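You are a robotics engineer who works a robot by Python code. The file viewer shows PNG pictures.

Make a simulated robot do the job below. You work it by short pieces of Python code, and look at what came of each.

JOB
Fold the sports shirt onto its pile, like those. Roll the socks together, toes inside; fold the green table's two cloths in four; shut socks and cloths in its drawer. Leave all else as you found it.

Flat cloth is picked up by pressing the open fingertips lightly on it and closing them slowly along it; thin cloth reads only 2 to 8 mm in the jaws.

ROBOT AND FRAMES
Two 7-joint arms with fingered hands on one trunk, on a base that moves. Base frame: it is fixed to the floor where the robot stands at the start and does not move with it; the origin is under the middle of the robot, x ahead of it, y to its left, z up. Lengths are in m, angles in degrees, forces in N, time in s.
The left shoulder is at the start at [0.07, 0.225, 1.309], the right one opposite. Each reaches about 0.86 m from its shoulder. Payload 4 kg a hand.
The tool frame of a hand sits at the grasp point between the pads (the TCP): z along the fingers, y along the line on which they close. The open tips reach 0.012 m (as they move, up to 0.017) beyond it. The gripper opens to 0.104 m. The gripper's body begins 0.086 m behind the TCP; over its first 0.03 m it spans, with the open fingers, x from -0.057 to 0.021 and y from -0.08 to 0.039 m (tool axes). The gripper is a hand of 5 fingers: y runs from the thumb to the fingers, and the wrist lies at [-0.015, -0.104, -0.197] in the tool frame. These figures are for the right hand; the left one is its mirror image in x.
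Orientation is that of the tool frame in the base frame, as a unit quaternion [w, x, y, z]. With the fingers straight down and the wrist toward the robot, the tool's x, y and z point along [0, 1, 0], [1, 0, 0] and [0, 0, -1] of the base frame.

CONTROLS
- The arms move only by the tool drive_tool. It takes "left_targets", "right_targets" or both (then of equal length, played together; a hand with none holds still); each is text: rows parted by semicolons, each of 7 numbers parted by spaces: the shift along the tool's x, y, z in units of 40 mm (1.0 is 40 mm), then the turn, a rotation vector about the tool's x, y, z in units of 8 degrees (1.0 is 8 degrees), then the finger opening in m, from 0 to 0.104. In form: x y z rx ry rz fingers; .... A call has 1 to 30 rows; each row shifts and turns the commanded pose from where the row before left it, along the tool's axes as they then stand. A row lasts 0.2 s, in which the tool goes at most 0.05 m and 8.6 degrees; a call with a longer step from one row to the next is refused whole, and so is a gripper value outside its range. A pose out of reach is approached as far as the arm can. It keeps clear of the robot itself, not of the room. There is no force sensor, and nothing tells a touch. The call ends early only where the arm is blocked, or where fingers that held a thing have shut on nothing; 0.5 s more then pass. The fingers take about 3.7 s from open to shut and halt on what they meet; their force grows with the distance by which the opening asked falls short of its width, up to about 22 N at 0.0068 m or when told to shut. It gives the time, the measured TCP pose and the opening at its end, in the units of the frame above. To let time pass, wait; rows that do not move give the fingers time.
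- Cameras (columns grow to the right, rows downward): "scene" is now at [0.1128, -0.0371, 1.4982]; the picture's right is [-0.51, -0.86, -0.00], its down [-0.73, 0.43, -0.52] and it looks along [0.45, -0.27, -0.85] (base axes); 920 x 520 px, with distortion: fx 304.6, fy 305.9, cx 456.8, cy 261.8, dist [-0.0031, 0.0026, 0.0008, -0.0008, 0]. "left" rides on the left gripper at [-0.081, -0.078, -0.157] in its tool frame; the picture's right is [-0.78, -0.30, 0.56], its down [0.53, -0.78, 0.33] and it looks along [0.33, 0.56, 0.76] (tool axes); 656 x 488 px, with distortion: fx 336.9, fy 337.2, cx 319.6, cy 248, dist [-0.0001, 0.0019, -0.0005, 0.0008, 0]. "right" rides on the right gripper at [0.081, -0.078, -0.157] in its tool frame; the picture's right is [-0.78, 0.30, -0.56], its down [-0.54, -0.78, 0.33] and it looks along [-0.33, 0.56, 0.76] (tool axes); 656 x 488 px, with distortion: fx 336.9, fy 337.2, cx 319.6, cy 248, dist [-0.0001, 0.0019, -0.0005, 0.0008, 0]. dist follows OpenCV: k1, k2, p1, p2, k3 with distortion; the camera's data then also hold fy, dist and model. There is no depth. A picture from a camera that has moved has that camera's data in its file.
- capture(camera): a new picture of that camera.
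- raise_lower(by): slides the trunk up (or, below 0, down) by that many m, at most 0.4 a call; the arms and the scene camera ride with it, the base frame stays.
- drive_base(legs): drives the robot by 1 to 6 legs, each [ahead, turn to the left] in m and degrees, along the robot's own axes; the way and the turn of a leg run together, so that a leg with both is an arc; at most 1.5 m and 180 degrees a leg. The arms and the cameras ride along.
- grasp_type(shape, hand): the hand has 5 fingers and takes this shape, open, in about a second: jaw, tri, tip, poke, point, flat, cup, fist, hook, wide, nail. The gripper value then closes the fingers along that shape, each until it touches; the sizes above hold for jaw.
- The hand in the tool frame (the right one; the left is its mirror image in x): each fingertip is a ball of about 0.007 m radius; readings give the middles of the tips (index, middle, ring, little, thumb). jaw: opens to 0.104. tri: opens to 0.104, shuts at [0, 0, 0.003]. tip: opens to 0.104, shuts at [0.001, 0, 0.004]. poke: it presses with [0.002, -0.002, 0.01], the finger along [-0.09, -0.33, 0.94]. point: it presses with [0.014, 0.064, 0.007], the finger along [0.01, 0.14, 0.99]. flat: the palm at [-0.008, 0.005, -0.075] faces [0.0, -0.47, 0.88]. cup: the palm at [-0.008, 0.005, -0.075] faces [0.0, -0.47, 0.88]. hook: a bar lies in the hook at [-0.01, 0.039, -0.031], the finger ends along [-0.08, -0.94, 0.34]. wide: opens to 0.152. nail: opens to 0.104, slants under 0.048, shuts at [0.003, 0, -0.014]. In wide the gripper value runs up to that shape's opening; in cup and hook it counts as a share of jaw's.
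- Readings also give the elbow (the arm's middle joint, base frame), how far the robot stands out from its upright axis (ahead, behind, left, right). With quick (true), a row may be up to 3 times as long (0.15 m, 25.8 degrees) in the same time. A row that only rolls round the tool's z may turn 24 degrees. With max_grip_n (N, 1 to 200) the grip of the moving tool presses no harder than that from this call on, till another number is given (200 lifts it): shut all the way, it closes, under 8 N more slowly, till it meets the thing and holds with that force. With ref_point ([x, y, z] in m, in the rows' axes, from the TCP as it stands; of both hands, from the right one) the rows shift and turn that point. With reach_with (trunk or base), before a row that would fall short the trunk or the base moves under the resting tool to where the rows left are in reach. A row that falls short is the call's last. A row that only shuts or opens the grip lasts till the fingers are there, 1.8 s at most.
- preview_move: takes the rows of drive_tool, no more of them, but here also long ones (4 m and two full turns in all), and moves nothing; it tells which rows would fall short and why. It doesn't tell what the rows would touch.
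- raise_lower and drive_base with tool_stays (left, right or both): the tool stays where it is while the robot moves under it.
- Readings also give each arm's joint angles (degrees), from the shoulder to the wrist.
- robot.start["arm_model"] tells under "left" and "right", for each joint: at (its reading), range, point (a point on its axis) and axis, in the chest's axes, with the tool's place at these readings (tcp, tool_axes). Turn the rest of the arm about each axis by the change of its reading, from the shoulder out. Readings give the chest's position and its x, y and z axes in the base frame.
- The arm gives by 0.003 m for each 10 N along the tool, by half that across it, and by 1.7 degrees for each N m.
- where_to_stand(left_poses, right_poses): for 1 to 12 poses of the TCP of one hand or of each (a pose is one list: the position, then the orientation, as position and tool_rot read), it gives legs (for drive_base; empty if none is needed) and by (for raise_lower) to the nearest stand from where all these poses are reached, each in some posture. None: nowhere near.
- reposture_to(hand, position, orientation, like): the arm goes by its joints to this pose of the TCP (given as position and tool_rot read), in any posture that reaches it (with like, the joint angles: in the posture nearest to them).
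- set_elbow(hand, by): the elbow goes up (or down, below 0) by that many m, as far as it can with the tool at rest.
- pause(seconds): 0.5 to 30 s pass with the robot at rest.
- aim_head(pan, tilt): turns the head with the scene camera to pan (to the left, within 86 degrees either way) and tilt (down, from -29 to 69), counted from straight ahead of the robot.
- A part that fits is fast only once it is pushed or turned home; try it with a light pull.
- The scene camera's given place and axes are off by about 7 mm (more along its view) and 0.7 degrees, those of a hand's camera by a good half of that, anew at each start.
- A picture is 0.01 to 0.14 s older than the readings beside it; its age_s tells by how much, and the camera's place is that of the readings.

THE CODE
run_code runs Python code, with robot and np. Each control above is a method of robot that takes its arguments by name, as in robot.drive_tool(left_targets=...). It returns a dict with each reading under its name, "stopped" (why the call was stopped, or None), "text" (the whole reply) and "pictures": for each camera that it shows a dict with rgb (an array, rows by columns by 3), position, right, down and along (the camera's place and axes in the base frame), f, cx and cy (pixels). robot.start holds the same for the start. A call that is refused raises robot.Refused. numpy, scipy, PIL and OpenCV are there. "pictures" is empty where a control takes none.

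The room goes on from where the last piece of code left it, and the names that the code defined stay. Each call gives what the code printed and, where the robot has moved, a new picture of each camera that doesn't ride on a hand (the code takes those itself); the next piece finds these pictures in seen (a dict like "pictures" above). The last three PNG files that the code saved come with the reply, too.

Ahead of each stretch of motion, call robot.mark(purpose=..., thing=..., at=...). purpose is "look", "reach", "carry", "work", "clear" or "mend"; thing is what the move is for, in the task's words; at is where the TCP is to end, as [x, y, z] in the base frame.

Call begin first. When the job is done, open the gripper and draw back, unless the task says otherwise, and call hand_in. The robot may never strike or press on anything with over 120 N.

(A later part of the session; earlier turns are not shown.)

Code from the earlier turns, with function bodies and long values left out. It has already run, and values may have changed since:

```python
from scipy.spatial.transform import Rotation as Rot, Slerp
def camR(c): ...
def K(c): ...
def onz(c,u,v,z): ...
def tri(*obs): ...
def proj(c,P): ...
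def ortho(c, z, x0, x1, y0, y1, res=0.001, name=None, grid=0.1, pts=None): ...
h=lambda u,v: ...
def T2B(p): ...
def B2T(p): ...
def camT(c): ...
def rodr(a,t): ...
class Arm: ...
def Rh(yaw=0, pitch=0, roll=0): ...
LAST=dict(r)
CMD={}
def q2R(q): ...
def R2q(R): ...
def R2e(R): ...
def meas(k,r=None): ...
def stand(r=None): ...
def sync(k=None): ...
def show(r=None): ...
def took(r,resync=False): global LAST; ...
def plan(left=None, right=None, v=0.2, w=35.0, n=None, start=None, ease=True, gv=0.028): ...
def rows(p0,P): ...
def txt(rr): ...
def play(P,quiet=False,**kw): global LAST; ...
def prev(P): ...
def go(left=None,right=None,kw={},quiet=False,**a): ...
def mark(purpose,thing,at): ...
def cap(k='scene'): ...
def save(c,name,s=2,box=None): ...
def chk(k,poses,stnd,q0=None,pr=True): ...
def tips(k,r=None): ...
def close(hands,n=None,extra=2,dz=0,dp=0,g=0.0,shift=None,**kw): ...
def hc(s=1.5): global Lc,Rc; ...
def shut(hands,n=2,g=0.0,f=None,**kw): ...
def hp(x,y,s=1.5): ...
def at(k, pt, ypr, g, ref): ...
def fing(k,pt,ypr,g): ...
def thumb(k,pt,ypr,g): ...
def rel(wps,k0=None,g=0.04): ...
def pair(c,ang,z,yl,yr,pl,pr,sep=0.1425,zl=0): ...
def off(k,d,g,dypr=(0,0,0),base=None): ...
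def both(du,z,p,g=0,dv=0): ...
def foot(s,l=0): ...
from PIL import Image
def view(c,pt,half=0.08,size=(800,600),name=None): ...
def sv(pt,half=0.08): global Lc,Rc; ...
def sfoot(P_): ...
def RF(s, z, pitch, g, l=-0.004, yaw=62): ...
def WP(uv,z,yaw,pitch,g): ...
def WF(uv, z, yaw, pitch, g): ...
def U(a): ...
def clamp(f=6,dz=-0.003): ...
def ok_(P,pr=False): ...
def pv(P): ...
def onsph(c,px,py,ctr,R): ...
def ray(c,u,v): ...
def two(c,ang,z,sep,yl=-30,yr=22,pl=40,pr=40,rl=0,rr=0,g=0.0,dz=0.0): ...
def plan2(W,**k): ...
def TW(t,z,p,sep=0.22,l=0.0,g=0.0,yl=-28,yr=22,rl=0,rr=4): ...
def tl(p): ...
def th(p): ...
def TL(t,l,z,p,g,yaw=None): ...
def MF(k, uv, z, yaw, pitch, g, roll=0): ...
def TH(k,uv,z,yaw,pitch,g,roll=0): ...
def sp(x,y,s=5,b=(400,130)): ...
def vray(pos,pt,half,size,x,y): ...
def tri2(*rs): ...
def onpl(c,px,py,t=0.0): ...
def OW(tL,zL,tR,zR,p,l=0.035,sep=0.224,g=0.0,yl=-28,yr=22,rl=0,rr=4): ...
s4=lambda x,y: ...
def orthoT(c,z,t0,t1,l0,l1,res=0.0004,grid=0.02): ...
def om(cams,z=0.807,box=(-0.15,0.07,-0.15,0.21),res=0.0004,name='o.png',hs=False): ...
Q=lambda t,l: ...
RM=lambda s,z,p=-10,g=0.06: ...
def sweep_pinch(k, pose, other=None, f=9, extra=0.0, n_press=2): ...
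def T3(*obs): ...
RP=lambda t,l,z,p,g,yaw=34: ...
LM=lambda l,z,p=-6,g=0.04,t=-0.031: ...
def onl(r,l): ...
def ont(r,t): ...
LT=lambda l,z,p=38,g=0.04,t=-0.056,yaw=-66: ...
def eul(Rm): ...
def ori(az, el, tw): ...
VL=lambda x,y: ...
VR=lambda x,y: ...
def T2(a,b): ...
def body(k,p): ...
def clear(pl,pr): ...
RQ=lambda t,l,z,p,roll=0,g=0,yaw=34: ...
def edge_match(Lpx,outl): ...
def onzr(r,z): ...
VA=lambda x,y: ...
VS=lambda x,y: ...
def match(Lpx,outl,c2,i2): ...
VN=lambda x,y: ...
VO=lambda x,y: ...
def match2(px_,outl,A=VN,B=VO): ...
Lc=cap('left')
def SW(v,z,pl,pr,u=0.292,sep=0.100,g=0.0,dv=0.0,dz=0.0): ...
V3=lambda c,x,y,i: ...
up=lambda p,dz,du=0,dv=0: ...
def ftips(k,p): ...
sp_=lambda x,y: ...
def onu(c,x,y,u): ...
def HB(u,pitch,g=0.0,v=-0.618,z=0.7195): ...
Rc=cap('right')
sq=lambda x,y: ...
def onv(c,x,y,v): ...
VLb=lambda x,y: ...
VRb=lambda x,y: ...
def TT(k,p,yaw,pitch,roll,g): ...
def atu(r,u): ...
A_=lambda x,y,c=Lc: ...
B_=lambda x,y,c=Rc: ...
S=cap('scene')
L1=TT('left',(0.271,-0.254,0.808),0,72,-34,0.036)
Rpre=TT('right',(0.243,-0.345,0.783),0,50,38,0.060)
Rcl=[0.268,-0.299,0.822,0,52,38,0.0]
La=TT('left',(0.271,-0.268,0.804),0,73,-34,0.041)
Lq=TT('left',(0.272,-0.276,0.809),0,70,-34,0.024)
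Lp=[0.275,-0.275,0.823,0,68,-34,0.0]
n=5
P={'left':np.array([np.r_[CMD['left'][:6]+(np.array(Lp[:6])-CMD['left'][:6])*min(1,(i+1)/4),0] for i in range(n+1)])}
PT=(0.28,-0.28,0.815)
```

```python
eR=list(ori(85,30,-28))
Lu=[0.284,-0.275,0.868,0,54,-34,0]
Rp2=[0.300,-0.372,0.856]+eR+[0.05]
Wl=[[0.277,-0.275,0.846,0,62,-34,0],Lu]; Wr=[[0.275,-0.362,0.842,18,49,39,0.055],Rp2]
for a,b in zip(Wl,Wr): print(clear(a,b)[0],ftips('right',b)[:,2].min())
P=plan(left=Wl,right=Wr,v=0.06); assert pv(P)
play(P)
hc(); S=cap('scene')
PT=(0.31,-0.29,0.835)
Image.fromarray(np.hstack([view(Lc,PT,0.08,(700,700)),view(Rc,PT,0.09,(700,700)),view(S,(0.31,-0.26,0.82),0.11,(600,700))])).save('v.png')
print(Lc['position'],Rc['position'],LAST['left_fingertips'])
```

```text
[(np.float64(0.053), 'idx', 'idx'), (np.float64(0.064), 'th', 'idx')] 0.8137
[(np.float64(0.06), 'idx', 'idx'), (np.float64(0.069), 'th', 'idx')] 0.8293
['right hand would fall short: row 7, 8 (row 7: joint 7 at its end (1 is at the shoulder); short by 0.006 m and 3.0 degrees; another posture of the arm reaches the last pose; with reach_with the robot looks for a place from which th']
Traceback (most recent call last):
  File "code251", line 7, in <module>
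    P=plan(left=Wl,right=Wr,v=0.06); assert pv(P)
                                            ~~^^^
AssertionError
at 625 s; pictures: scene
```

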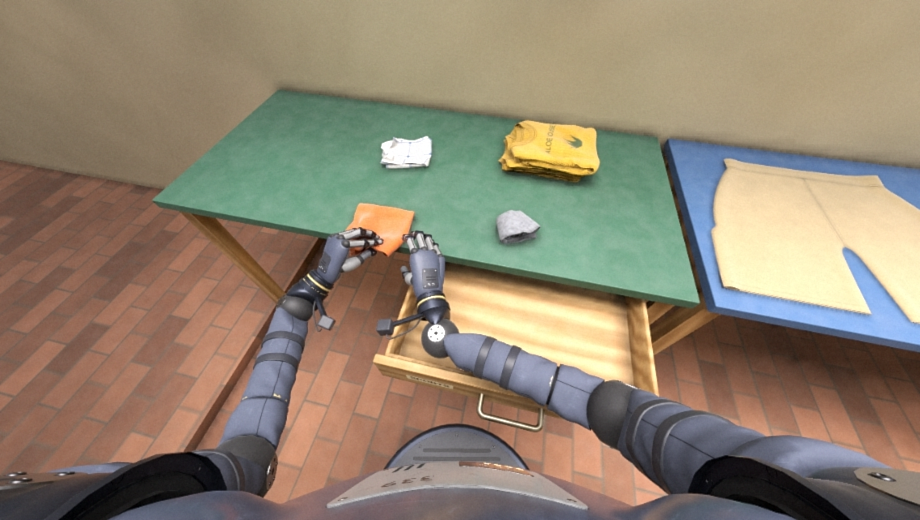

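```python
c0_=CMD['right']
def path(a,b,n=5): return [np.array(a)+(np.array(b)-np.array(a))*(i+1)/n for i in range(n)]
for az,el,tw in ((85,30,-28),(80,38,-20),(75,35,-15),(70,30,-20)):
    e=list(ori(az,el,tw)); A=[0.300,-0.372,0.856]+e+[0.05]; B=[0.312,-0.30,0.845]+e+[0]
    C=[0.20,-0.45,0.86,80,30,0,0]; D=[0.19,-0.62,0.70,80,28,0,0]
    print(az,el,tw,np.round(e)); 
    ps=path(c0_,A,4)+path(A,B,2)+path(B,C,4)+path(C,D,3)
    res=chk('right',np.round(ps,3),stand(),pr=False)
    for p,(e_,ea,q) in zip(ps,res): print('  ',np.round(p[:6],2),'%.3f %.1f'%(e_,ea),np.degrees(q).round())
```

```text
85 30 -28 [38. 50. 39.]
   [ 0.27 -0.35  0.82  9.56 49.97 38.28] 0.000 0.0 [ 21.  11. -64.  83. -81. -34. 129.]
   [ 0.28 -0.36  0.83 19.12 49.94 38.56] 0.000 0.0 [ 24.  15. -62.  84. -87. -22. 140.]
   [ 0.29 -0.37  0.85 28.68 49.91 38.84] 0.000 0.0 [ 42.  23. -82.  82. -91. -26. 164.]
   [ 0.3  -0.37  0.86 38.24 49.88 39.12] 0.013 20.3 [  66.   22. -114.   78.  -91.  -40.  169.]
   [ 0.31 -0.34  0.85 38.24 49.88 39.12] 0.014 21.9 [  65.   16. -113.   71.  -91.  -39.  169.]
   [ 0.31 -0.3   0.84 38.24 49.88 39.12] 0.016 24.9 [  64.    9. -113.   63.  -91.  -39.  169.]
   [ 0.28 -0.34  0.85 48.68 44.91 29.34] 0.008 11.7 [  63.   20. -105.   79.  -90.  -25.  169.]
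   [ 0.26 -0.38  0.85 59.12 39.94 19.56] 0.000 0.0 [ 49.  28. -82.  91. -41.  -2. 110.]
   [ 0.23 -0.41  0.86 69.56 34.97  9.78] 0.000 0.0 [ 61.  35. -96. 101. -20.  -7.  91.]
   [ 0.2  -0.45  0.86 80.   30.    0.  ] 0.000 0.0 [  69.   40. -104.  111.   -4.  -11.   72.]
   [ 0.2  -0.51  0.81 80.   29.33  0.  ] 0.000 0.0 [ 56.  48. -98. 109.  -8.  -3.  65.]
   [ 0.19 -0.56  0.75 80.   28.67  0.  ] 0.000 0.0 [ 42.  53. -88. 103. -16.   7.  63.]
   [ 0.19 -0.62  0.7  80.   28.    0.  ] 0.000 0.0 [ 27.  54. -76.  94. -20.  18.  59.]
80 38 -20 [49. 48. 24.]
   [ 0.27 -0.35  0.82 12.35 49.44 34.41] 0.000 0.0 [ 20.  10. -62.  84. -77. -33. 122.]
   [ 0.28 -0.36  0.83 24.7  48.89 30.82] 0.000 0.0 [ 17.  10. -49.  87. -70. -12. 109.]
   [ 0.29 -0.37  0.85 37.06 48.33 27.23] 0.000 0.0 [ 24.  16. -52.  86. -47.  -2.  93.]
   [ 0.3  -0.37  0.86 49.41 47.77 23.64] 0.000 0.0 [ 34.  21. -60.  83. -34.   6.  89.]
   [ 0.31 -0.34  0.85 49.41 47.77 23.64] 0.000 0.0 [ 36.  15. -60.  76. -29.   6.  82.]
   [ 0.31 -0.3   0.84 49.41 47.77 23.64] 0.000 0.0 [ 37.   9. -60.  68. -26.   8.  77.]
   [ 0.28 -0.34  0.85 57.06 43.33 17.73] 0.000 0.0 [ 44.  20. -74.  82. -19.  -0.  80.]
   [ 0.26 -0.38  0.85 64.7  38.89 11.82] 0.000 0.0 [ 52.  28. -85.  93. -10.  -5.  76.]
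   [ 0.23 -0.41  0.86 72.35 34.44  5.91] 0.000 0.0 [ 59.  35. -93. 102.  -1.  -8.  69.]
   [ 0.2  -0.45  0.86 80.   30.    0.  ] 0.000 0.0 [  65.   41. -100.  111.    9.  -11.   56.]
   [ 0.2  -0.51  0.81 80.   29.33  0.  ] 0.000 0.0 [ 55.  48. -97. 109.   6.  -3.  51.]
   [ 0.19 -0.56  0.75 80.   28.67  0.  ] 0.000 0.0 [ 44.  53. -91. 103.  -2.   7.  51.]
   [ 0.19 -0.62  0.7  80.   28.    0.  ] 0.000 0.0 [ 31.  55. -82.  94.  -9.  17.  50.]
75 35 -15 [50. 52. 20.]
   [ 0.27 -0.35  0.82 12.49 50.58 33.57] 0.000 0.0 [ 21.  10. -63.  84. -78. -34. 123.]
   [ 0.28 -0.36  0.83 24.98 51.15 29.14] 0.000 0.0 [ 19.  12. -55.  86. -80. -17. 121.]
   [ 0.29 -0.37  0.85 37.47 51.73 24.71] 0.000 0.0 [ 28.  19. -61.  86. -89. -11. 138.]
   [ 0.3  -0.37  0.86 49.96 52.3  20.29] 0.000 0.0 [ 54.  26. -94.  83. -93. -26. 166.]
   [ 0.31 -0.34  0.85 49.96 52.3  20.29] 0.000 0.0 [ 55.  19. -95.  76. -93. -26. 168.]
   [ 0.31 -0.3   0.84 49.96 52.3  20.29] 0.001 1.7 [ 57.  12. -98.  68. -93. -28. 169.]
   [ 0.28 -0.34  0.85 57.47 46.73 15.21] 0.000 0.0 [ 47.  21. -80.  82. -92.  -9. 154.]
   [ 0.26 -0.38  0.85 64.98 41.15 10.14] 0.000 0.0 [ 51.  29. -85.  93. -38.  -6. 102.]
   [ 0.23 -0.41  0.86 72.49 35.58  5.07] 0.000 0.0 [ 60.  35. -95. 102. -18.  -9.  85.]
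   [ 0.2  -0.45  0.86 80.   30.    0.  ] 0.000 0.0 [  68.   40. -104.  111.   -2.  -11.   69.]
   [ 0.2  -0.51  0.81 80.   29.33  0.  ] 0.000 0.0 [ 56.  48. -98. 109.  -6.  -3.  62.]
   [ 0.19 -0.56  0.75 80.   28.67  0.  ] 0.000 0.0 [ 42.  53. -89. 103. -13.   7.  61.]
   [ 0.19 -0.62  0.7  80.   28.    0.  ] 0.000 0.0 [ 28.  54. -77.  94. -18.  18.  57.]
70 30 -20 [34. 54. 31.]
   [ 0.27 -0.35  0.82  8.49 51.12 36.16] 0.000 0.0 [ 21.  10. -65.  83. -80. -38. 126.]
   [ 0.28 -0.36  0.83 16.97 52.23 34.32] 0.000 0.0 [ 22.  13. -62.  85. -83. -27. 130.]
   [ 0.29 -0.37  0.85 25.46 53.35 32.48] 0.000 0.0 [ 28.  18. -65.  85. -88. -23. 141.]
   [ 0.3  -0.37  0.86 33.95 54.47 30.64] 0.000 0.0 [ 42.  24. -82.  84. -92. -27. 158.]
   [ 0.31 -0.34  0.85 33.95 54.47 30.64] 0.000 0.0 [ 45.  18. -84.  76. -91. -28. 159.]
   [ 0.31 -0.3   0.84 33.95 54.47 30.64] 0.000 0.0 [ 47.  11. -86.  68. -91. -30. 162.]
   [ 0.28 -0.34  0.85 45.46 48.35 22.98] 0.000 0.0 [ 31.  16. -59.  83. -63.  -2. 112.]
   [ 0.26 -0.38  0.85 56.97 42.23 15.32] 0.000 0.0 [ 44.  28. -78.  94. -32.  -9.  94.]
   [ 0.23 -0.41  0.86 68.49 36.12  7.66] 0.000 0.0 [ 56.  35. -91. 103. -13. -10.  80.]
   [ 0.2  -0.45  0.86 80.   30.    0.  ] 0.000 0.0 [  67.   41. -102.  111.    2.  -11.   64.]
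   [ 0.2  -0.51  0.81 80.   29.33  0.  ] 0.000 0.0 [ 56.  48. -98. 109.  -2.  -3.  58.]
   [ 0.19 -0.56  0.75 80.   28.67  0.  ] 0.000 0.0 [ 43.  53. -90. 103. -10.   7.  57.]
   [ 0.19 -0.62  0.7  80.   28.    0.  ] 0.000 0.0 [ 29.  55. -78.  94. -15.  18.  55.]
at 625 s; pictures: none, as the robot has not moved
```

```python
eR=list(ori(80,41,-18)); print(np.round(eR))
Rp2=[0.300,-0.365,0.865]+eR+[0.05]
Wl=[[0.277,-0.275,0.846,0,62,-34,0],Lu]; Wr=[[0.275,-0.362,0.845,24,44,27,0.055],Rp2]
for a,b in zip(Wl,Wr): print(clear(a,b)[0],ftips('right',b)[:,2].min())
ext=[[0.314,-0.30,0.845]+eR+[0.0]]
ok=pv(plan(left=Wl+[Lu],right=Wr+ext,v=0.08)); print(ok)
P=plan(left=Wl,right=Wr,v=0.06); assert ok and pv(P)
play(P)
hc(); S=cap('scene')
PT=(0.31,-0.29,0.835)
Image.fromarray(np.hstack([view(Lc,PT,0.08,(700,700)),view(Rc,PT,0.09,(700,700)),view(S,(0.31,-0.26,0.82),0.11,(600,700))])).save('v.png')
print(Lc['position'],Rc['position'],LAST['left_fingertips'])
```

```text
[54. 46. 20.]
[(np.float64(0.051), 'idx', 'idx'), (np.float64(0.062), 'th', 'idx')] 0.8184
[(np.float64(0.048), 'idx', 'idx'), (np.float64(0.059), 'th', 'idx')] 0.8393
True
t 627.5 stopped None stand [-0.2341 -0.5879  1.1897 13.1641] out [0.63, 0.27, 0.43, 0.42]
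  left [  0.2842  -0.2757   0.8671   0.2591  53.8893 -34.1301   0.    ] err [ 0.0002 -0.0007 -0.0009] q [4.3, 25.7, -6.5, 88.0, 126.2, -35.2, -79.1] elb [-0.208 -0.207  0.894]
  right [ 0.2999 -0.366   0.8638 53.8293 45.6759 19.0837  0.05  ] err [-0.0001 -0.001  -0.0012] q [40.7, 23.4, -67.9, 84.8, -43.1, 1.3, 102.3] elb [ 0.113 -0.855  0.959]
[ 0.0967 -0.2557  0.9068] [ 0.1733 -0.4965  0.9298] [[-0.0073, 0.0039, 0.0046], [0.0113, 0.0058, 0.0059], [0.0273, 0.0005, -0.0003], [0.0423, 0.0017, -0.0117], [-0.0002, -0.011, 0.005]]
at 627 s; pictures: scene, h.png, v.png
```

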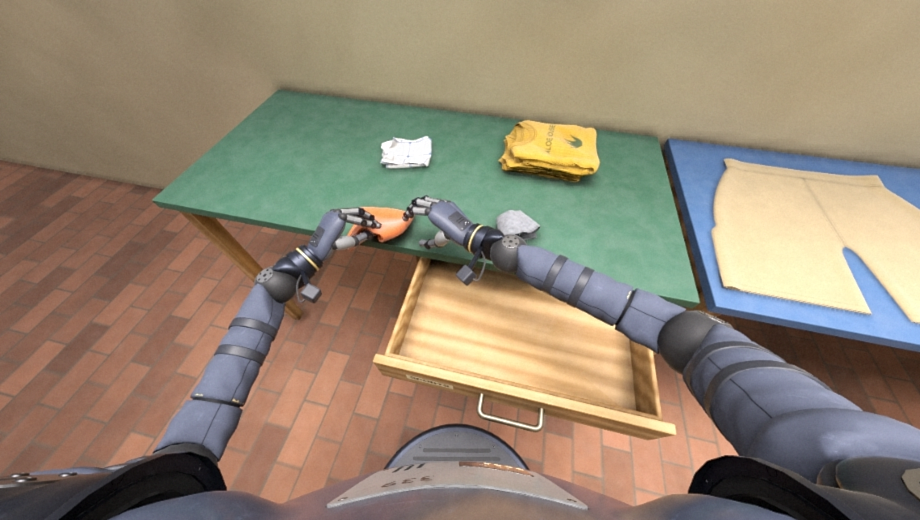

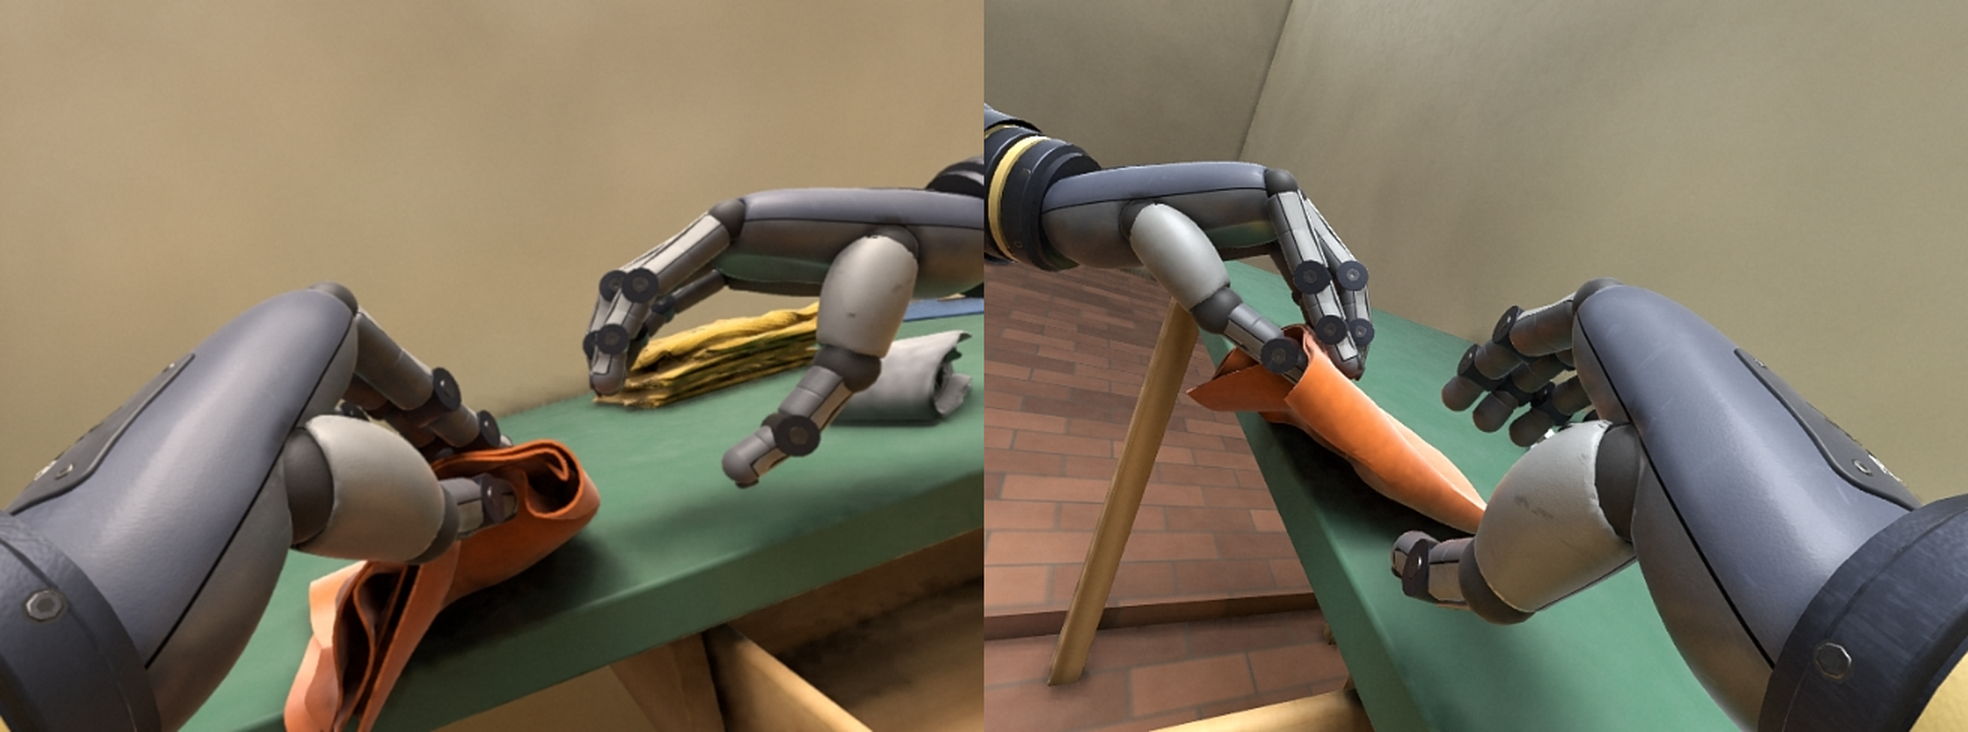

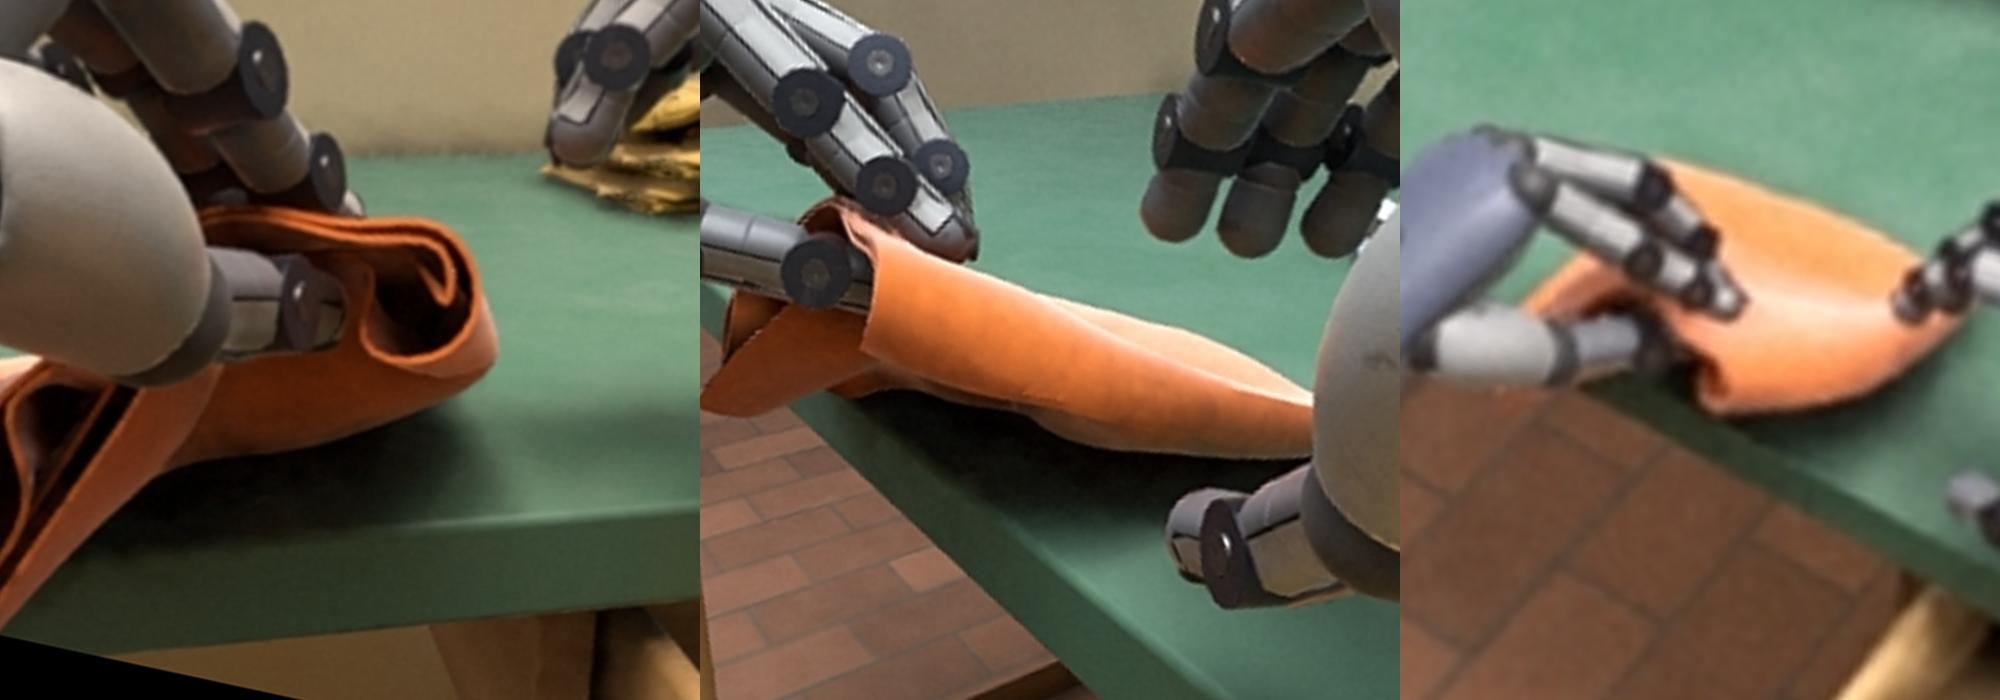

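```python
A_=lambda x,y,c=Lc:vray(c['position'],PT,0.08,(700,700),x,y)
B_=lambda x,y,c=Rc:vray(c['position'],PT,0.09,(700,700),x-700,y)
C_=lambda x,y,c=S:vray(c['position'],(0.31,-0.26,0.82),0.11,(600,700),x-1400,y)
def atv(r,v): o,d=r; return (o+d*(v-o[1])/d[1]).round(4)
def atz(r,z): o,d=r; return (o+d*(z-o[2])/d[2]).round(4)
print('near end low',tri2(A_(415,360),B_(862,350)),'near end side',tri2(A_(477,290),B_(875,270)))
for x,y in ((950,385),(1030,410),(1100,442),(1200,452),(1300,455)): print('under',[atv(B_(x,y),v).tolist() for v in (-0.295,-0.31,-0.32)])
for x,y in ((950,265),(1030,298),(1100,332),(1200,375),(1300,402)): print('top',[atv(B_(x,y),v).tolist() for v in (-0.295,-0.31)])
for (x,y),z in (((1715,412),0.855),((1790,410),0.84),((1850,392),0.828),((1910,360),0.82),((1965,322),0.812)): print('scene',atz(C_(x,y),z))
print('Lc silhouette',[atu(A_(497,350),u) for u in (0.32,0.35,0.38)],[atu(A_(440,405),u) for u in (0.31,0.33,0.35)])
```

```text
near end low (array([ 0.2576, -0.2935,  0.8487]), [0.0014, 0.0014]) near end side (array([ 0.2568, -0.3029,  0.8654]), [0.0028, 0.0028])
under [[0.2782, -0.295, 0.8344], [0.2704, -0.31, 0.8415], [0.2652, -0.32, 0.8462]]
under [[0.3006, -0.295, 0.8223], [0.2911, -0.31, 0.8303], [0.2848, -0.32, 0.8357]]
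under [[0.3228, -0.295, 0.8073], [0.3117, -0.31, 0.8165], [0.3043, -0.32, 0.8225]]
under [[0.3592, -0.295, 0.7943], [0.3454, -0.31, 0.8044], [0.3362, -0.32, 0.8111]]
under [[0.402, -0.295, 0.7814], [0.385, -0.31, 0.7924], [0.3736, -0.32, 0.7998]]
top [[0.2793, -0.295, 0.8638], [0.2714, -0.31, 0.8687]]
top [[0.3009, -0.295, 0.8521], [0.2914, -0.31, 0.8578]]
top [[0.3222, -0.295, 0.839], [0.3111, -0.31, 0.8458]]
top [[0.3575, -0.295, 0.819], [0.3438, -0.31, 0.8272]]
top [[0.3997, -0.295, 0.8004], [0.3829, -0.31, 0.81]]
scene [ 0.2639 -0.299   0.855 ]
scene [ 0.2902 -0.3121  0.84  ]
scene [ 0.3184 -0.3193  0.828 ]
scene [ 0.3504 -0.3254  0.82  ]
scene [ 0.3854 -0.3288  0.812 ]
Lc silhouette [array([ 0.32  , -0.3281,  0.8297]), array([ 0.35  , -0.3379,  0.8194]), array([ 0.38  , -0.3476,  0.809 ])] [array([ 0.31  , -0.3116,  0.8202]), array([ 0.33  , -0.3168,  0.812 ]), array([ 0.35  , -0.322 ,  0.8039])]
at 627 s; pictures: none, as the robot has not moved
```

```python
eR=list(ori(78,40,-24)); print(np.round(eR))
Lu2=[0.288,-0.277,0.890,0,46,-34,0]
Rp3=TT('right',(0.299,-0.345,0.823),*eR,0.05)
Ri=TT('right',(0.304,-0.301,0.819),*eR,0.05)
Rcl=[0.321,-0.297,0.843]+eR+[0]
def tipgap(pl,pr): return np.linalg.norm(ftips('left',pl)[:,None]-ftips('right',pr)[None],axis=2).min().round(3)
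for b in (Rp3,Ri,Rcl): print(np.round(b,3),clear(Lu2,b)[0],tipgap(Lu2,b),ftips('right',b).tolist())
ok=pv(plan(left=[Lu2]*3,right=[Rp3,Ri,Rcl],v=0.08)); print(ok); assert ok
go(left=[Lu2],right=[Rp3],v=0.05)
hc(); S=cap('scene')
PT=(0.31,-0.30,0.845)
Image.fromarray(np.hstack([view(Lc,PT,0.08,(700,700)),view(Rc,PT,0.08,(700,700)),view(S,(0.31,-0.26,0.82),0.11,(600,700))])).save('v.png')
```

```text
[43. 44. 26.]
[ 0.316 -0.331  0.848 43.291 44.412 25.861  0.05 ] [(np.float64(0.034), 'idx', 'idx'), (np.float64(0.039), 'th', 'idx')] 0.049 [[0.3277, -0.3091, 0.8695], [0.3414, -0.3169, 0.8647], [0.3565, -0.328, 0.8613], [0.3674, -0.3409, 0.8665], [0.299, -0.345, 0.823]]
[ 0.321 -0.287  0.844 43.291 44.412 25.861  0.05 ] [(np.float64(0.023), 'idx', 'pip'), (np.float64(0.034), 'lit', 'idx')] 0.035 [[0.3327, -0.2651, 0.8655], [0.3464, -0.2729, 0.8607], [0.3615, -0.284, 0.8573], [0.3724, -0.2969, 0.8625], [0.304, -0.301, 0.819]]
[ 0.321 -0.297  0.843 43.291 44.412 25.861  0.   ] [(np.float64(0.022), 'idx', 'pip'), (np.float64(0.033), 'th', 'pip')] 0.05 [[0.32, -0.2873, 0.8469], [0.3338, -0.2951, 0.8422], [0.3488, -0.3061, 0.8388], [0.3597, -0.3191, 0.844], [0.3173, -0.2987, 0.8355]]
True
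t 629.1 stopped None stand [-0.2339 -0.5876  1.1896 13.1641] out [0.65, 0.27, 0.5, 0.37]
  left [  0.2885  -0.2776   0.8896   0.072   46.1378 -34.0282   0.    ] err [ 0.0005 -0.0006 -0.0004] q [8.0, 37.0, -16.5, 94.9, 119.9, -23.6, -59.3] elb [-0.206 -0.151  0.928]
  right [ 0.3152 -0.3312  0.8474 43.5653 44.323  25.4699  0.05  ] err [-0.0005 -0.0001 -0.0006] q [38.1, 15.1, -64.2, 76.7, -42.8, -1.4, 101.4] elb [ 0.102 -0.811  0.941]
at 629 s; pictures: scene, h.png, v.png
```

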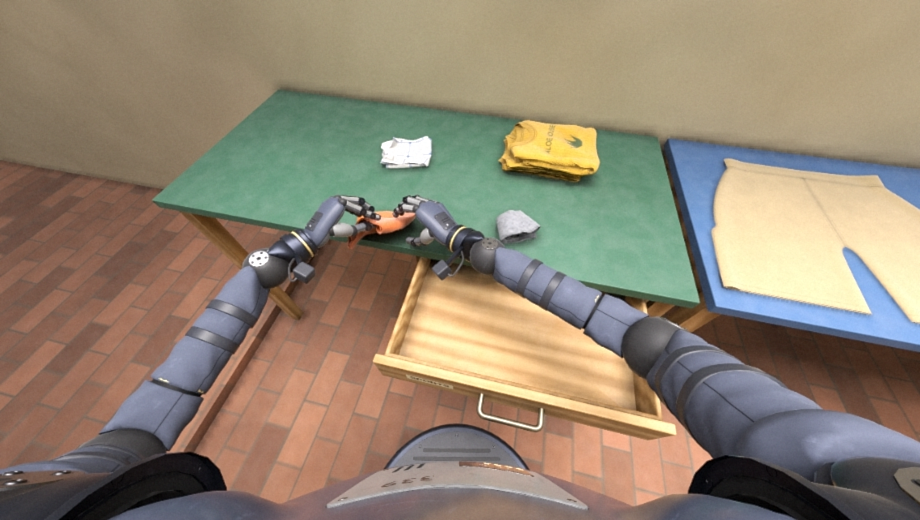

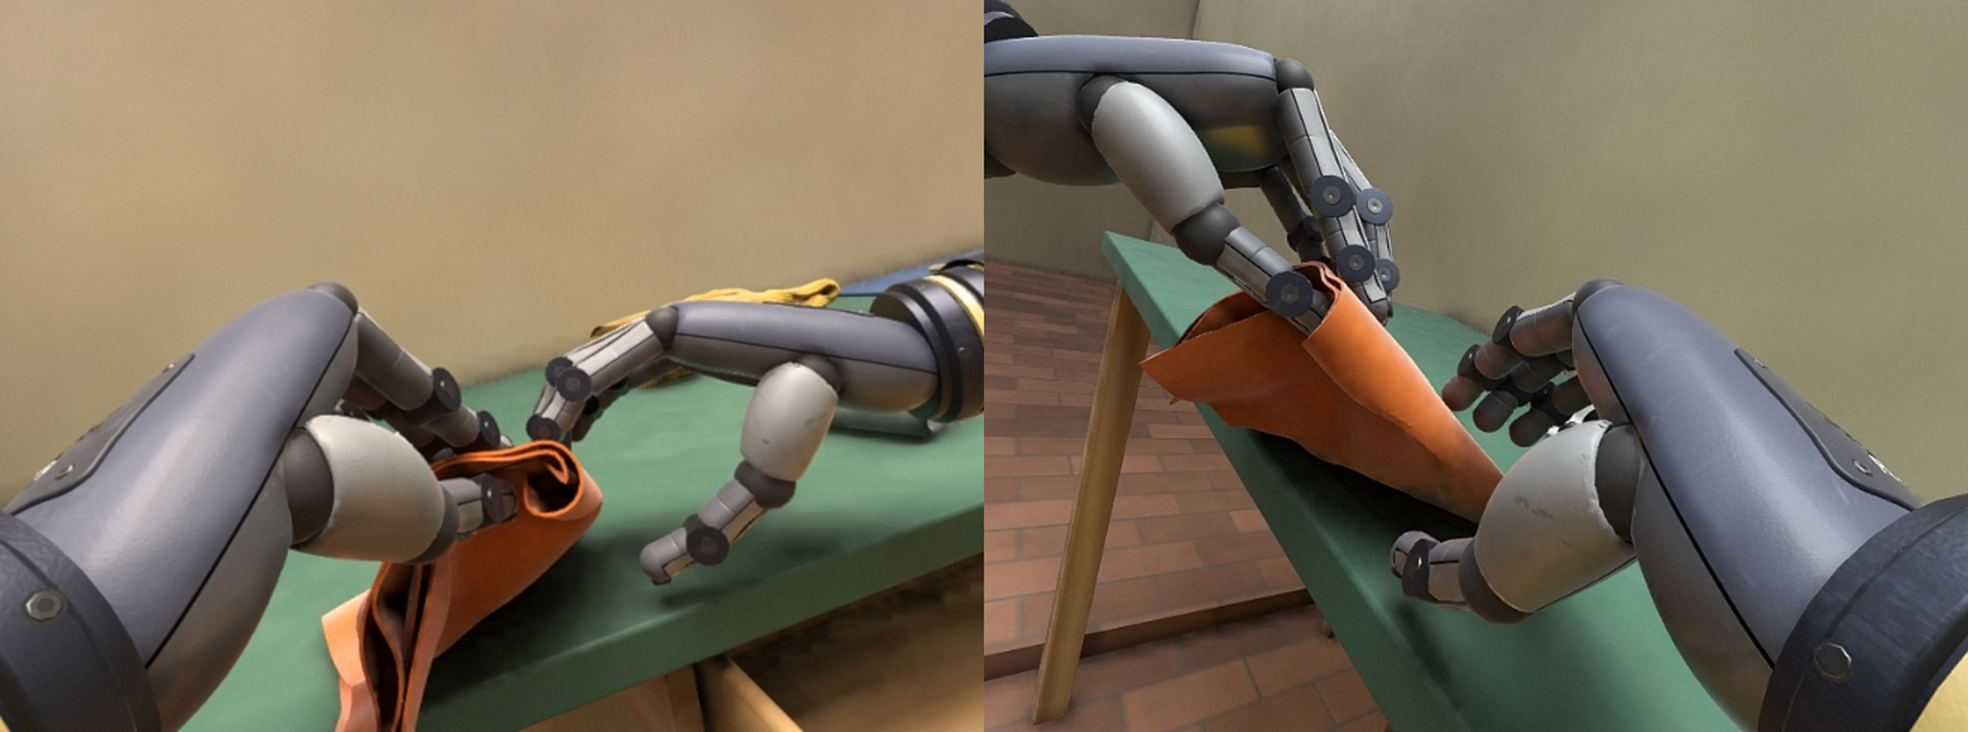

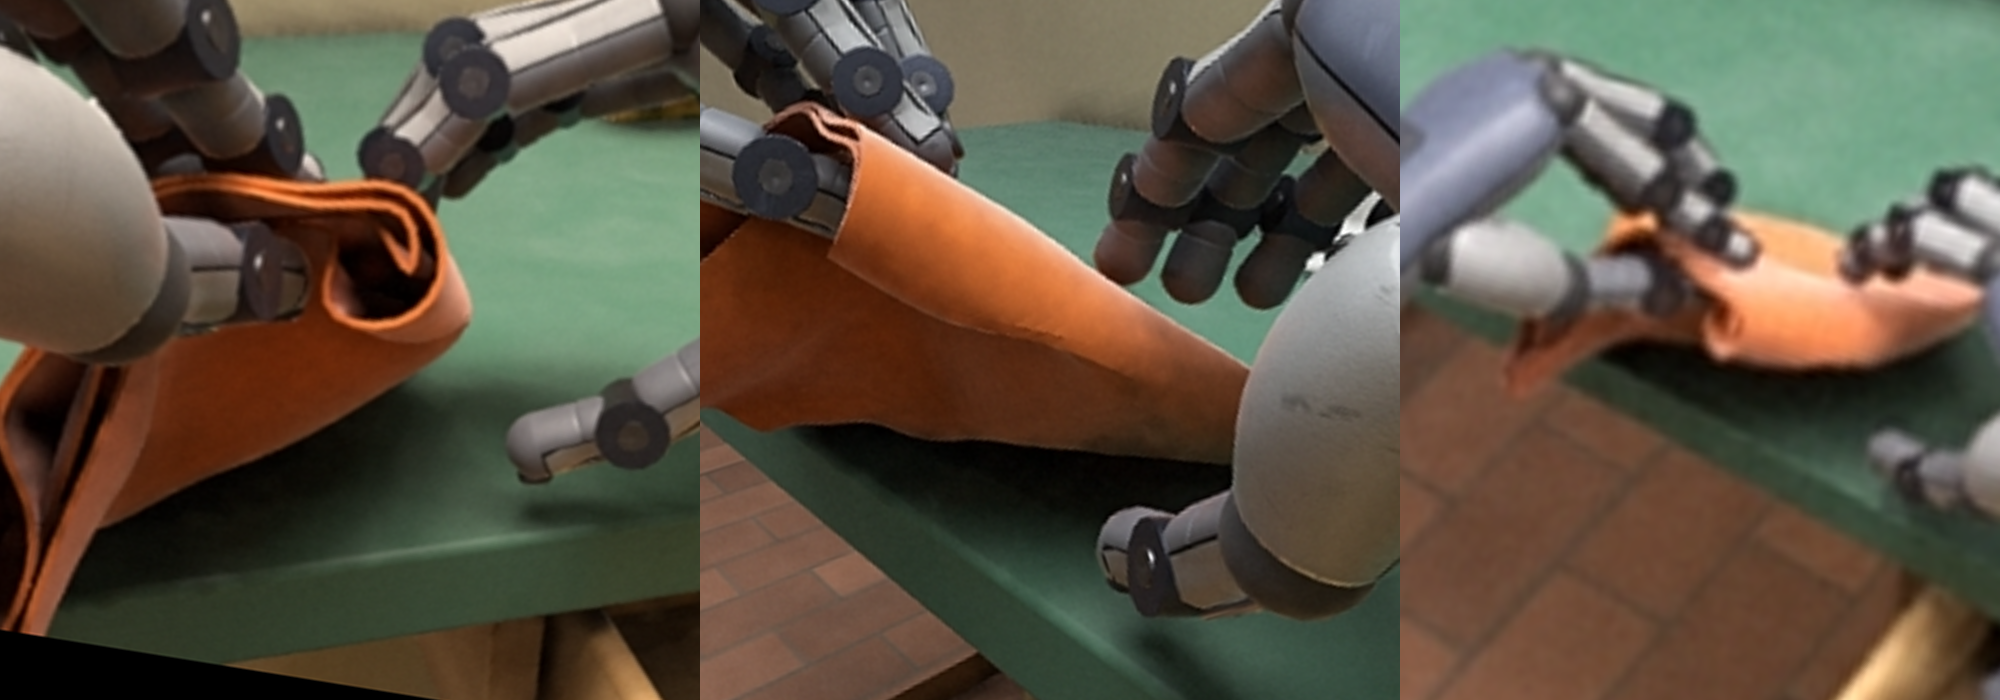

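```python
A_=lambda x,y,c=Lc:vray(c['position'],PT,0.08,(700,700),x,y)
B_=lambda x,y,c=Rc:vray(c['position'],PT,0.08,(700,700),x-700,y)
C_=lambda x,y,c=S:vray(c['position'],(0.31,-0.26,0.82),0.11,(600,700),x-1400,y)
print('near end',tri2(A_(385,330),B_(830,258)),tri2(A_(440,240),B_(853,180)))
print('check thumb',tri2(A_(533,440),C_(1888,452)),tips('right')[4])
for x,y in ((960,185),(1050,245),(1130,295),(1240,368)): print('top',[atv(B_(x,y),v).tolist() for v in (-0.30,-0.315)])
for x,y in ((940,320),(1030,338),(1130,375)): print('tube under',[atv(B_(x,y),v).tolist() for v in (-0.30,-0.315)])
for x,y in ((940,440),(1100,452),(1220,462)): print('touch',atz(B_(x,y),0.803))
for (x,y),z in (((1740,362),0.872),((1790,368),0.855),((1840,368),0.84),((1900,355),0.825),((1970,318),0.812)): print('scene',atz(C_(x,y),z),atz(C_(x,y),z+0.01))
print('Lc silhouette',[atu(A_(470,310),u).tolist() for u in (0.29,0.31,0.33,0.35)])
print('Lc lower sil',[[atu(A_(x,y),u).tolist() for u in (0.32,0.34,0.36)] for x,y in ((440,360),(380,398))])
```

```text
near end (array([ 0.2597, -0.2957,  0.8749]), [0.0005, 0.0005]) (array([ 0.2606, -0.305 ,  0.8905]), [0.0003, 0.0003])
check thumb (array([ 0.3061, -0.3434,  0.8197]), [0.0025, 0.0025]) [ 0.2985 -0.3453  0.8222]
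top [[0.2866, -0.3, 0.8855], [0.2762, -0.315, 0.8888]]
top [[0.31, -0.3, 0.8696], [0.2973, -0.315, 0.8745]]
top [[0.3354, -0.3, 0.8531], [0.3202, -0.315, 0.8596]]
top [[0.3805, -0.3, 0.8225], [0.3608, -0.315, 0.8321]]
tube under [[0.2806, -0.3, 0.8586], [0.2708, -0.315, 0.8646]]
tube under [[0.3041, -0.3, 0.8493], [0.292, -0.315, 0.8562]]
tube under [[0.3363, -0.3, 0.832], [0.321, -0.315, 0.8406]]
touch [ 0.3116 -0.2497  0.803 ]
touch [ 0.3411 -0.2846  0.803 ]
touch [ 0.3618 -0.31    0.803 ]
scene [ 0.2745 -0.3015  0.872 ] [ 0.2669 -0.3065  0.882 ]
scene [ 0.2949 -0.3084  0.855 ] [ 0.2872 -0.3132  0.865 ]
scene [ 0.3165 -0.3156  0.84  ] [ 0.3087 -0.3201  0.85  ]
scene [ 0.3463 -0.3232  0.825 ] [ 0.3381 -0.3274  0.835 ]
scene [ 0.3883 -0.3293  0.812 ] [ 0.3796 -0.3333  0.822 ]
Lc silhouette [[0.29, -0.3212, 0.8625], [0.31, -0.3282, 0.8524], [0.33, -0.3352, 0.8422], [0.35, -0.3422, 0.8321]]
Lc lower sil [[[0.32, -0.3247, 0.8343], [0.34, -0.3311, 0.823], [0.36, -0.3374, 0.8117]], [[0.32, -0.3097, 0.8253], [0.34, -0.3146, 0.8131], [0.36, -0.3195, 0.8009]]]
at 629 s; pictures: none, as the robot has not moved
```

```python
R0=Rh(*eR); 
def rolled(R_,a): return list(eul(R_@Rot.from_euler('y',a,degrees=True).as_matrix()))
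s_=np.array([0.81,-0.15,-0.57]); s_/=np.linalg.norm(s_)
PP=np.array([0.3135,-0.303,0.839])
for a in (0,8,15,22):
    e=rolled(R0,a); R_=Rh(*e)
    Ri=TT('right',PP-0.022*R_[:,1]+0.003*R_[:,2],*e,0.05); Rcl=list(PP)+e+[0]
    ok=pv(plan(right=[Ri,Rcl,[0.28,-0.34,0.90,65,35,10,0],[0.205,-0.50,0.86,88,20,-10,0],[0.205,-0.66,0.70,90,22,-10,0]],v=0.15))
    print(a,np.round(e),'rel roll',np.degrees(np.arcsin(R_[:,2]@s_)).round(),ok,clear(Lu2,Ri)[0],clear(Lu2,Rcl)[0],tipgap(Lu2,Ri),{n:np.round(np.r_[v[0][:2],v[0][2]-v[1]],3).tolist() for n,v in body('right',Ri).items() if n in('thenar','wrist')})
```

```text
0 [43. 44. 26.] rel roll 22.0 True [(np.float64(0.026), 'idx', 'pip'), (np.float64(0.032), 'idx', 'idx')] [(np.float64(0.022), 'idx', 'pip'), (np.float64(0.031), 'th', 'pip')] 0.038 {'wrist': [0.246, -0.503, 0.851], 'thenar': [0.285, -0.366, 0.831]}
8 [43. 44. 34.] rel roll 14.0 True [(np.float64(0.031), 'idx', 'pip'), (np.float64(0.031), 'idx', 'idx')] [(np.float64(0.027), 'idx', 'pip'), (np.float64(0.034), 'th', 'idx')] 0.037 {'wrist': [0.27, -0.512, 0.84], 'thenar': [0.292, -0.37, 0.828]}
15 [43. 44. 41.] rel roll 7.0 True [(np.float64(0.03), 'idx', 'idx'), (np.float64(0.032), 'th', 'idx')] [(np.float64(0.032), 'idx', 'pip'), (np.float64(0.034), 'th', 'idx')] 0.037 {'wrist': [0.29, -0.517, 0.828], 'thenar': [0.298, -0.372, 0.825]}
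22 [43. 44. 48.] rel roll 1.0 True [(np.float64(0.029), 'idx', 'idx'), (np.float64(0.032), 'th', 'idx')] [(np.float64(0.033), 'th', 'idx'), (np.float64(0.036), 'idx', 'pip')] 0.036 {'wrist': [0.311, -0.52, 0.815], 'thenar': [0.304, -0.373, 0.822]}
at 629 s; pictures: scene
```

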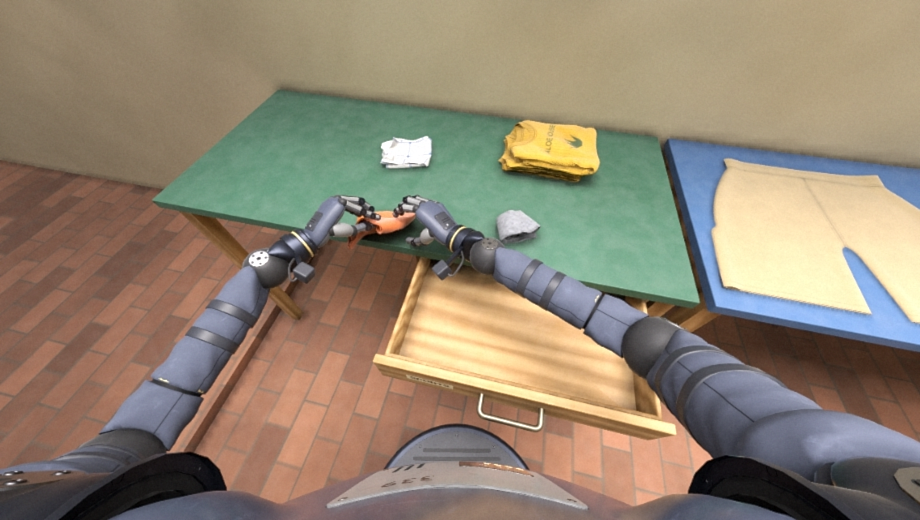

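```python
e=rolled(R0,14); R_=Rh(*e)
Ri=TT('right',PP-0.022*R_[:,1]+0.003*R_[:,2],*e,0.05); Rcl=list(PP)+e+[0]
mark('reach','orange cloth',Rcl)
go(right=[Ri],v=0.05,w=25)
sv(PT,0.07); print(tips('right'))
```

```text
t 631.1 stopped None stand [-0.2341 -0.5877  1.1901 13.1641] out [0.67, 0.27, 0.49, 0.31]
  left [  0.2884  -0.2773   0.8893   0.07    46.226  -33.9554   0.    ] err [ 0.0004 -0.0003 -0.0007] q [7.9, 36.9, -16.4, 94.8, 119.9, -23.7, -59.6] elb [-0.207 -0.152  0.928]
  right [ 0.3189 -0.2979  0.846  43.1994 44.5526 39.7285  0.05  ] err [-0.0003 -0.0003 -0.0007] q [36.9, 4.1, -50.9, 58.2, -43.1, 22.9, 99.0] elb [ 0.09  -0.751  0.934]
[[ 0.3311 -0.2763  0.8697]
 [ 0.3446 -0.2816  0.8614]
 [ 0.3594 -0.2893  0.8567]
 [ 0.3736 -0.3013  0.8578]
 [ 0.3016 -0.3117  0.821 ]]
at 631 s; pictures: scene, v.png
```

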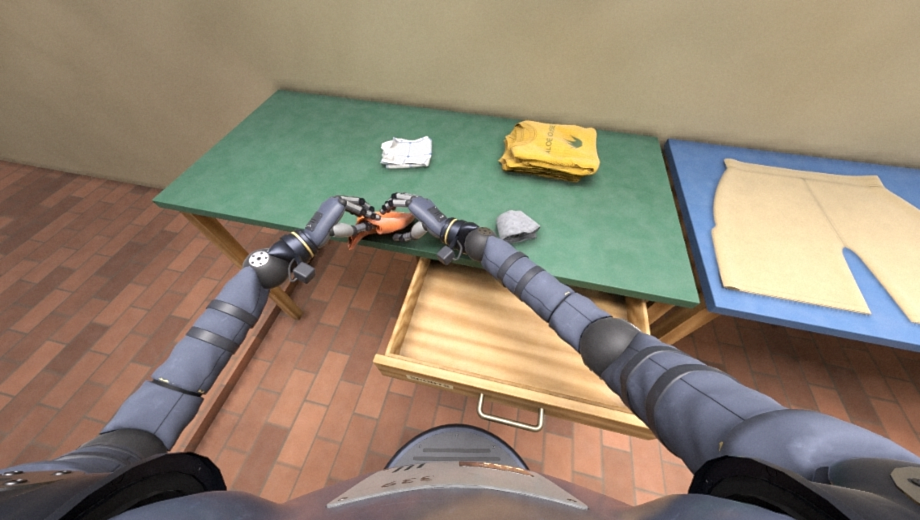

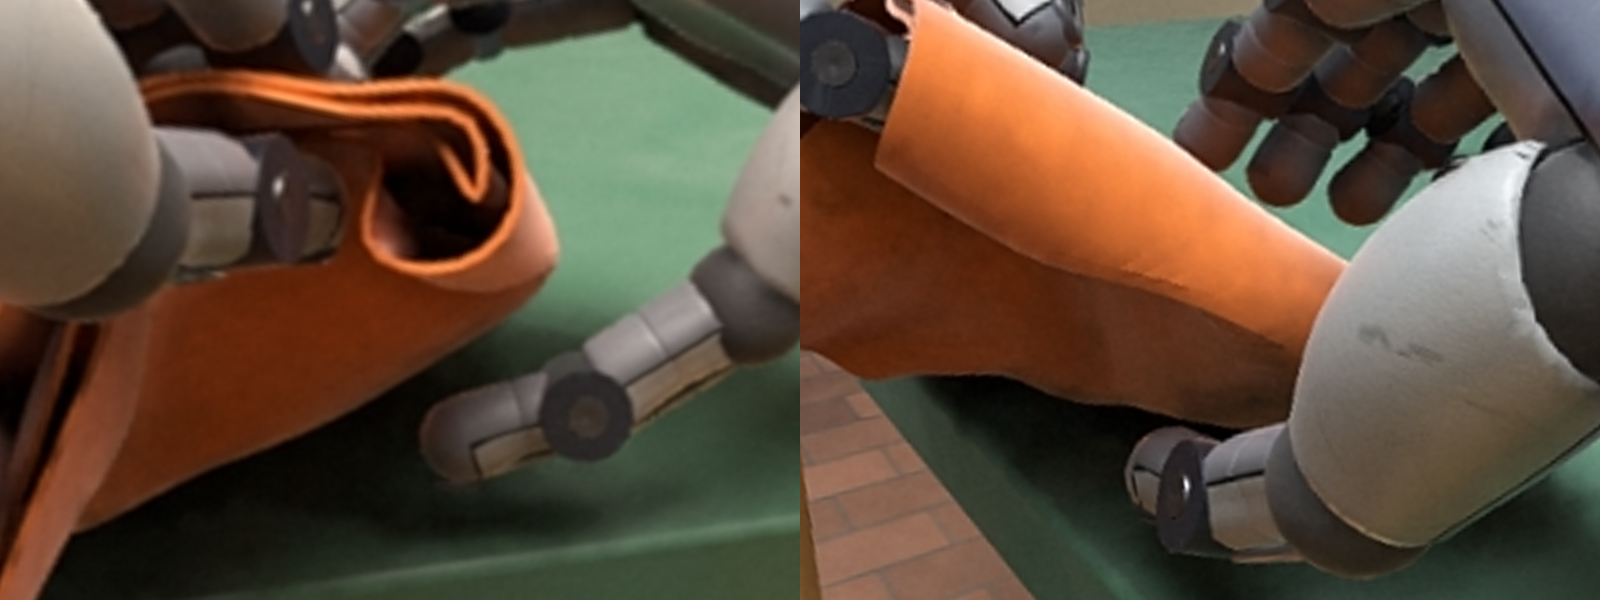

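```python
Rcl=list(PP+0.003*R_[:,2])+e+[0]
def closeto(k,pose,n,extra=1,f=7.5):
    a=CMD[k][:6].copy(); b=np.array(pose[:6],float)
    P={k:np.array([np.r_[a+(b-a)*min(1,(i+1)/n),0] for i in range(n+extra)])}
    play(P,max_grip_n=f); print(k,'tips',LAST[k+'_fingertips'])
closeto('right',Rcl,8,1)
sv(PT,0.07)
```

```text
t 633.3 stopped None stand [-0.234  -0.5877  1.1901 13.1641] out [0.65, 0.27, 0.49, 0.31]
  left [  0.2883  -0.2776   0.8886   0.0666  46.1228 -33.8301   0.    ] err [ 0.0003 -0.0006 -0.0014] q [7.9, 36.8, -16.5, 94.8, 119.9, -23.7, -59.5] elb [-0.207 -0.152  0.928]
  right [ 0.3134 -0.3006  0.8363 43.0703 44.5069 39.77    0.    ] err [ 0.0001 -0.0001 -0.0011] q [35.5, 3.9, -50.2, 58.1, -42.9, 23.4, 97.3] elb [ 0.084 -0.752  0.929]
right tips [[0.0068, 0.0057, 0.0044], [-0.011, 0.0038, 0.0051], [-0.0279, 0.0053, 0.0004], [-0.0421, 0.0046, -0.0116], [-0.0005, -0.0113, 0.0051]]
at 633 s; pictures: scene, v.png
```

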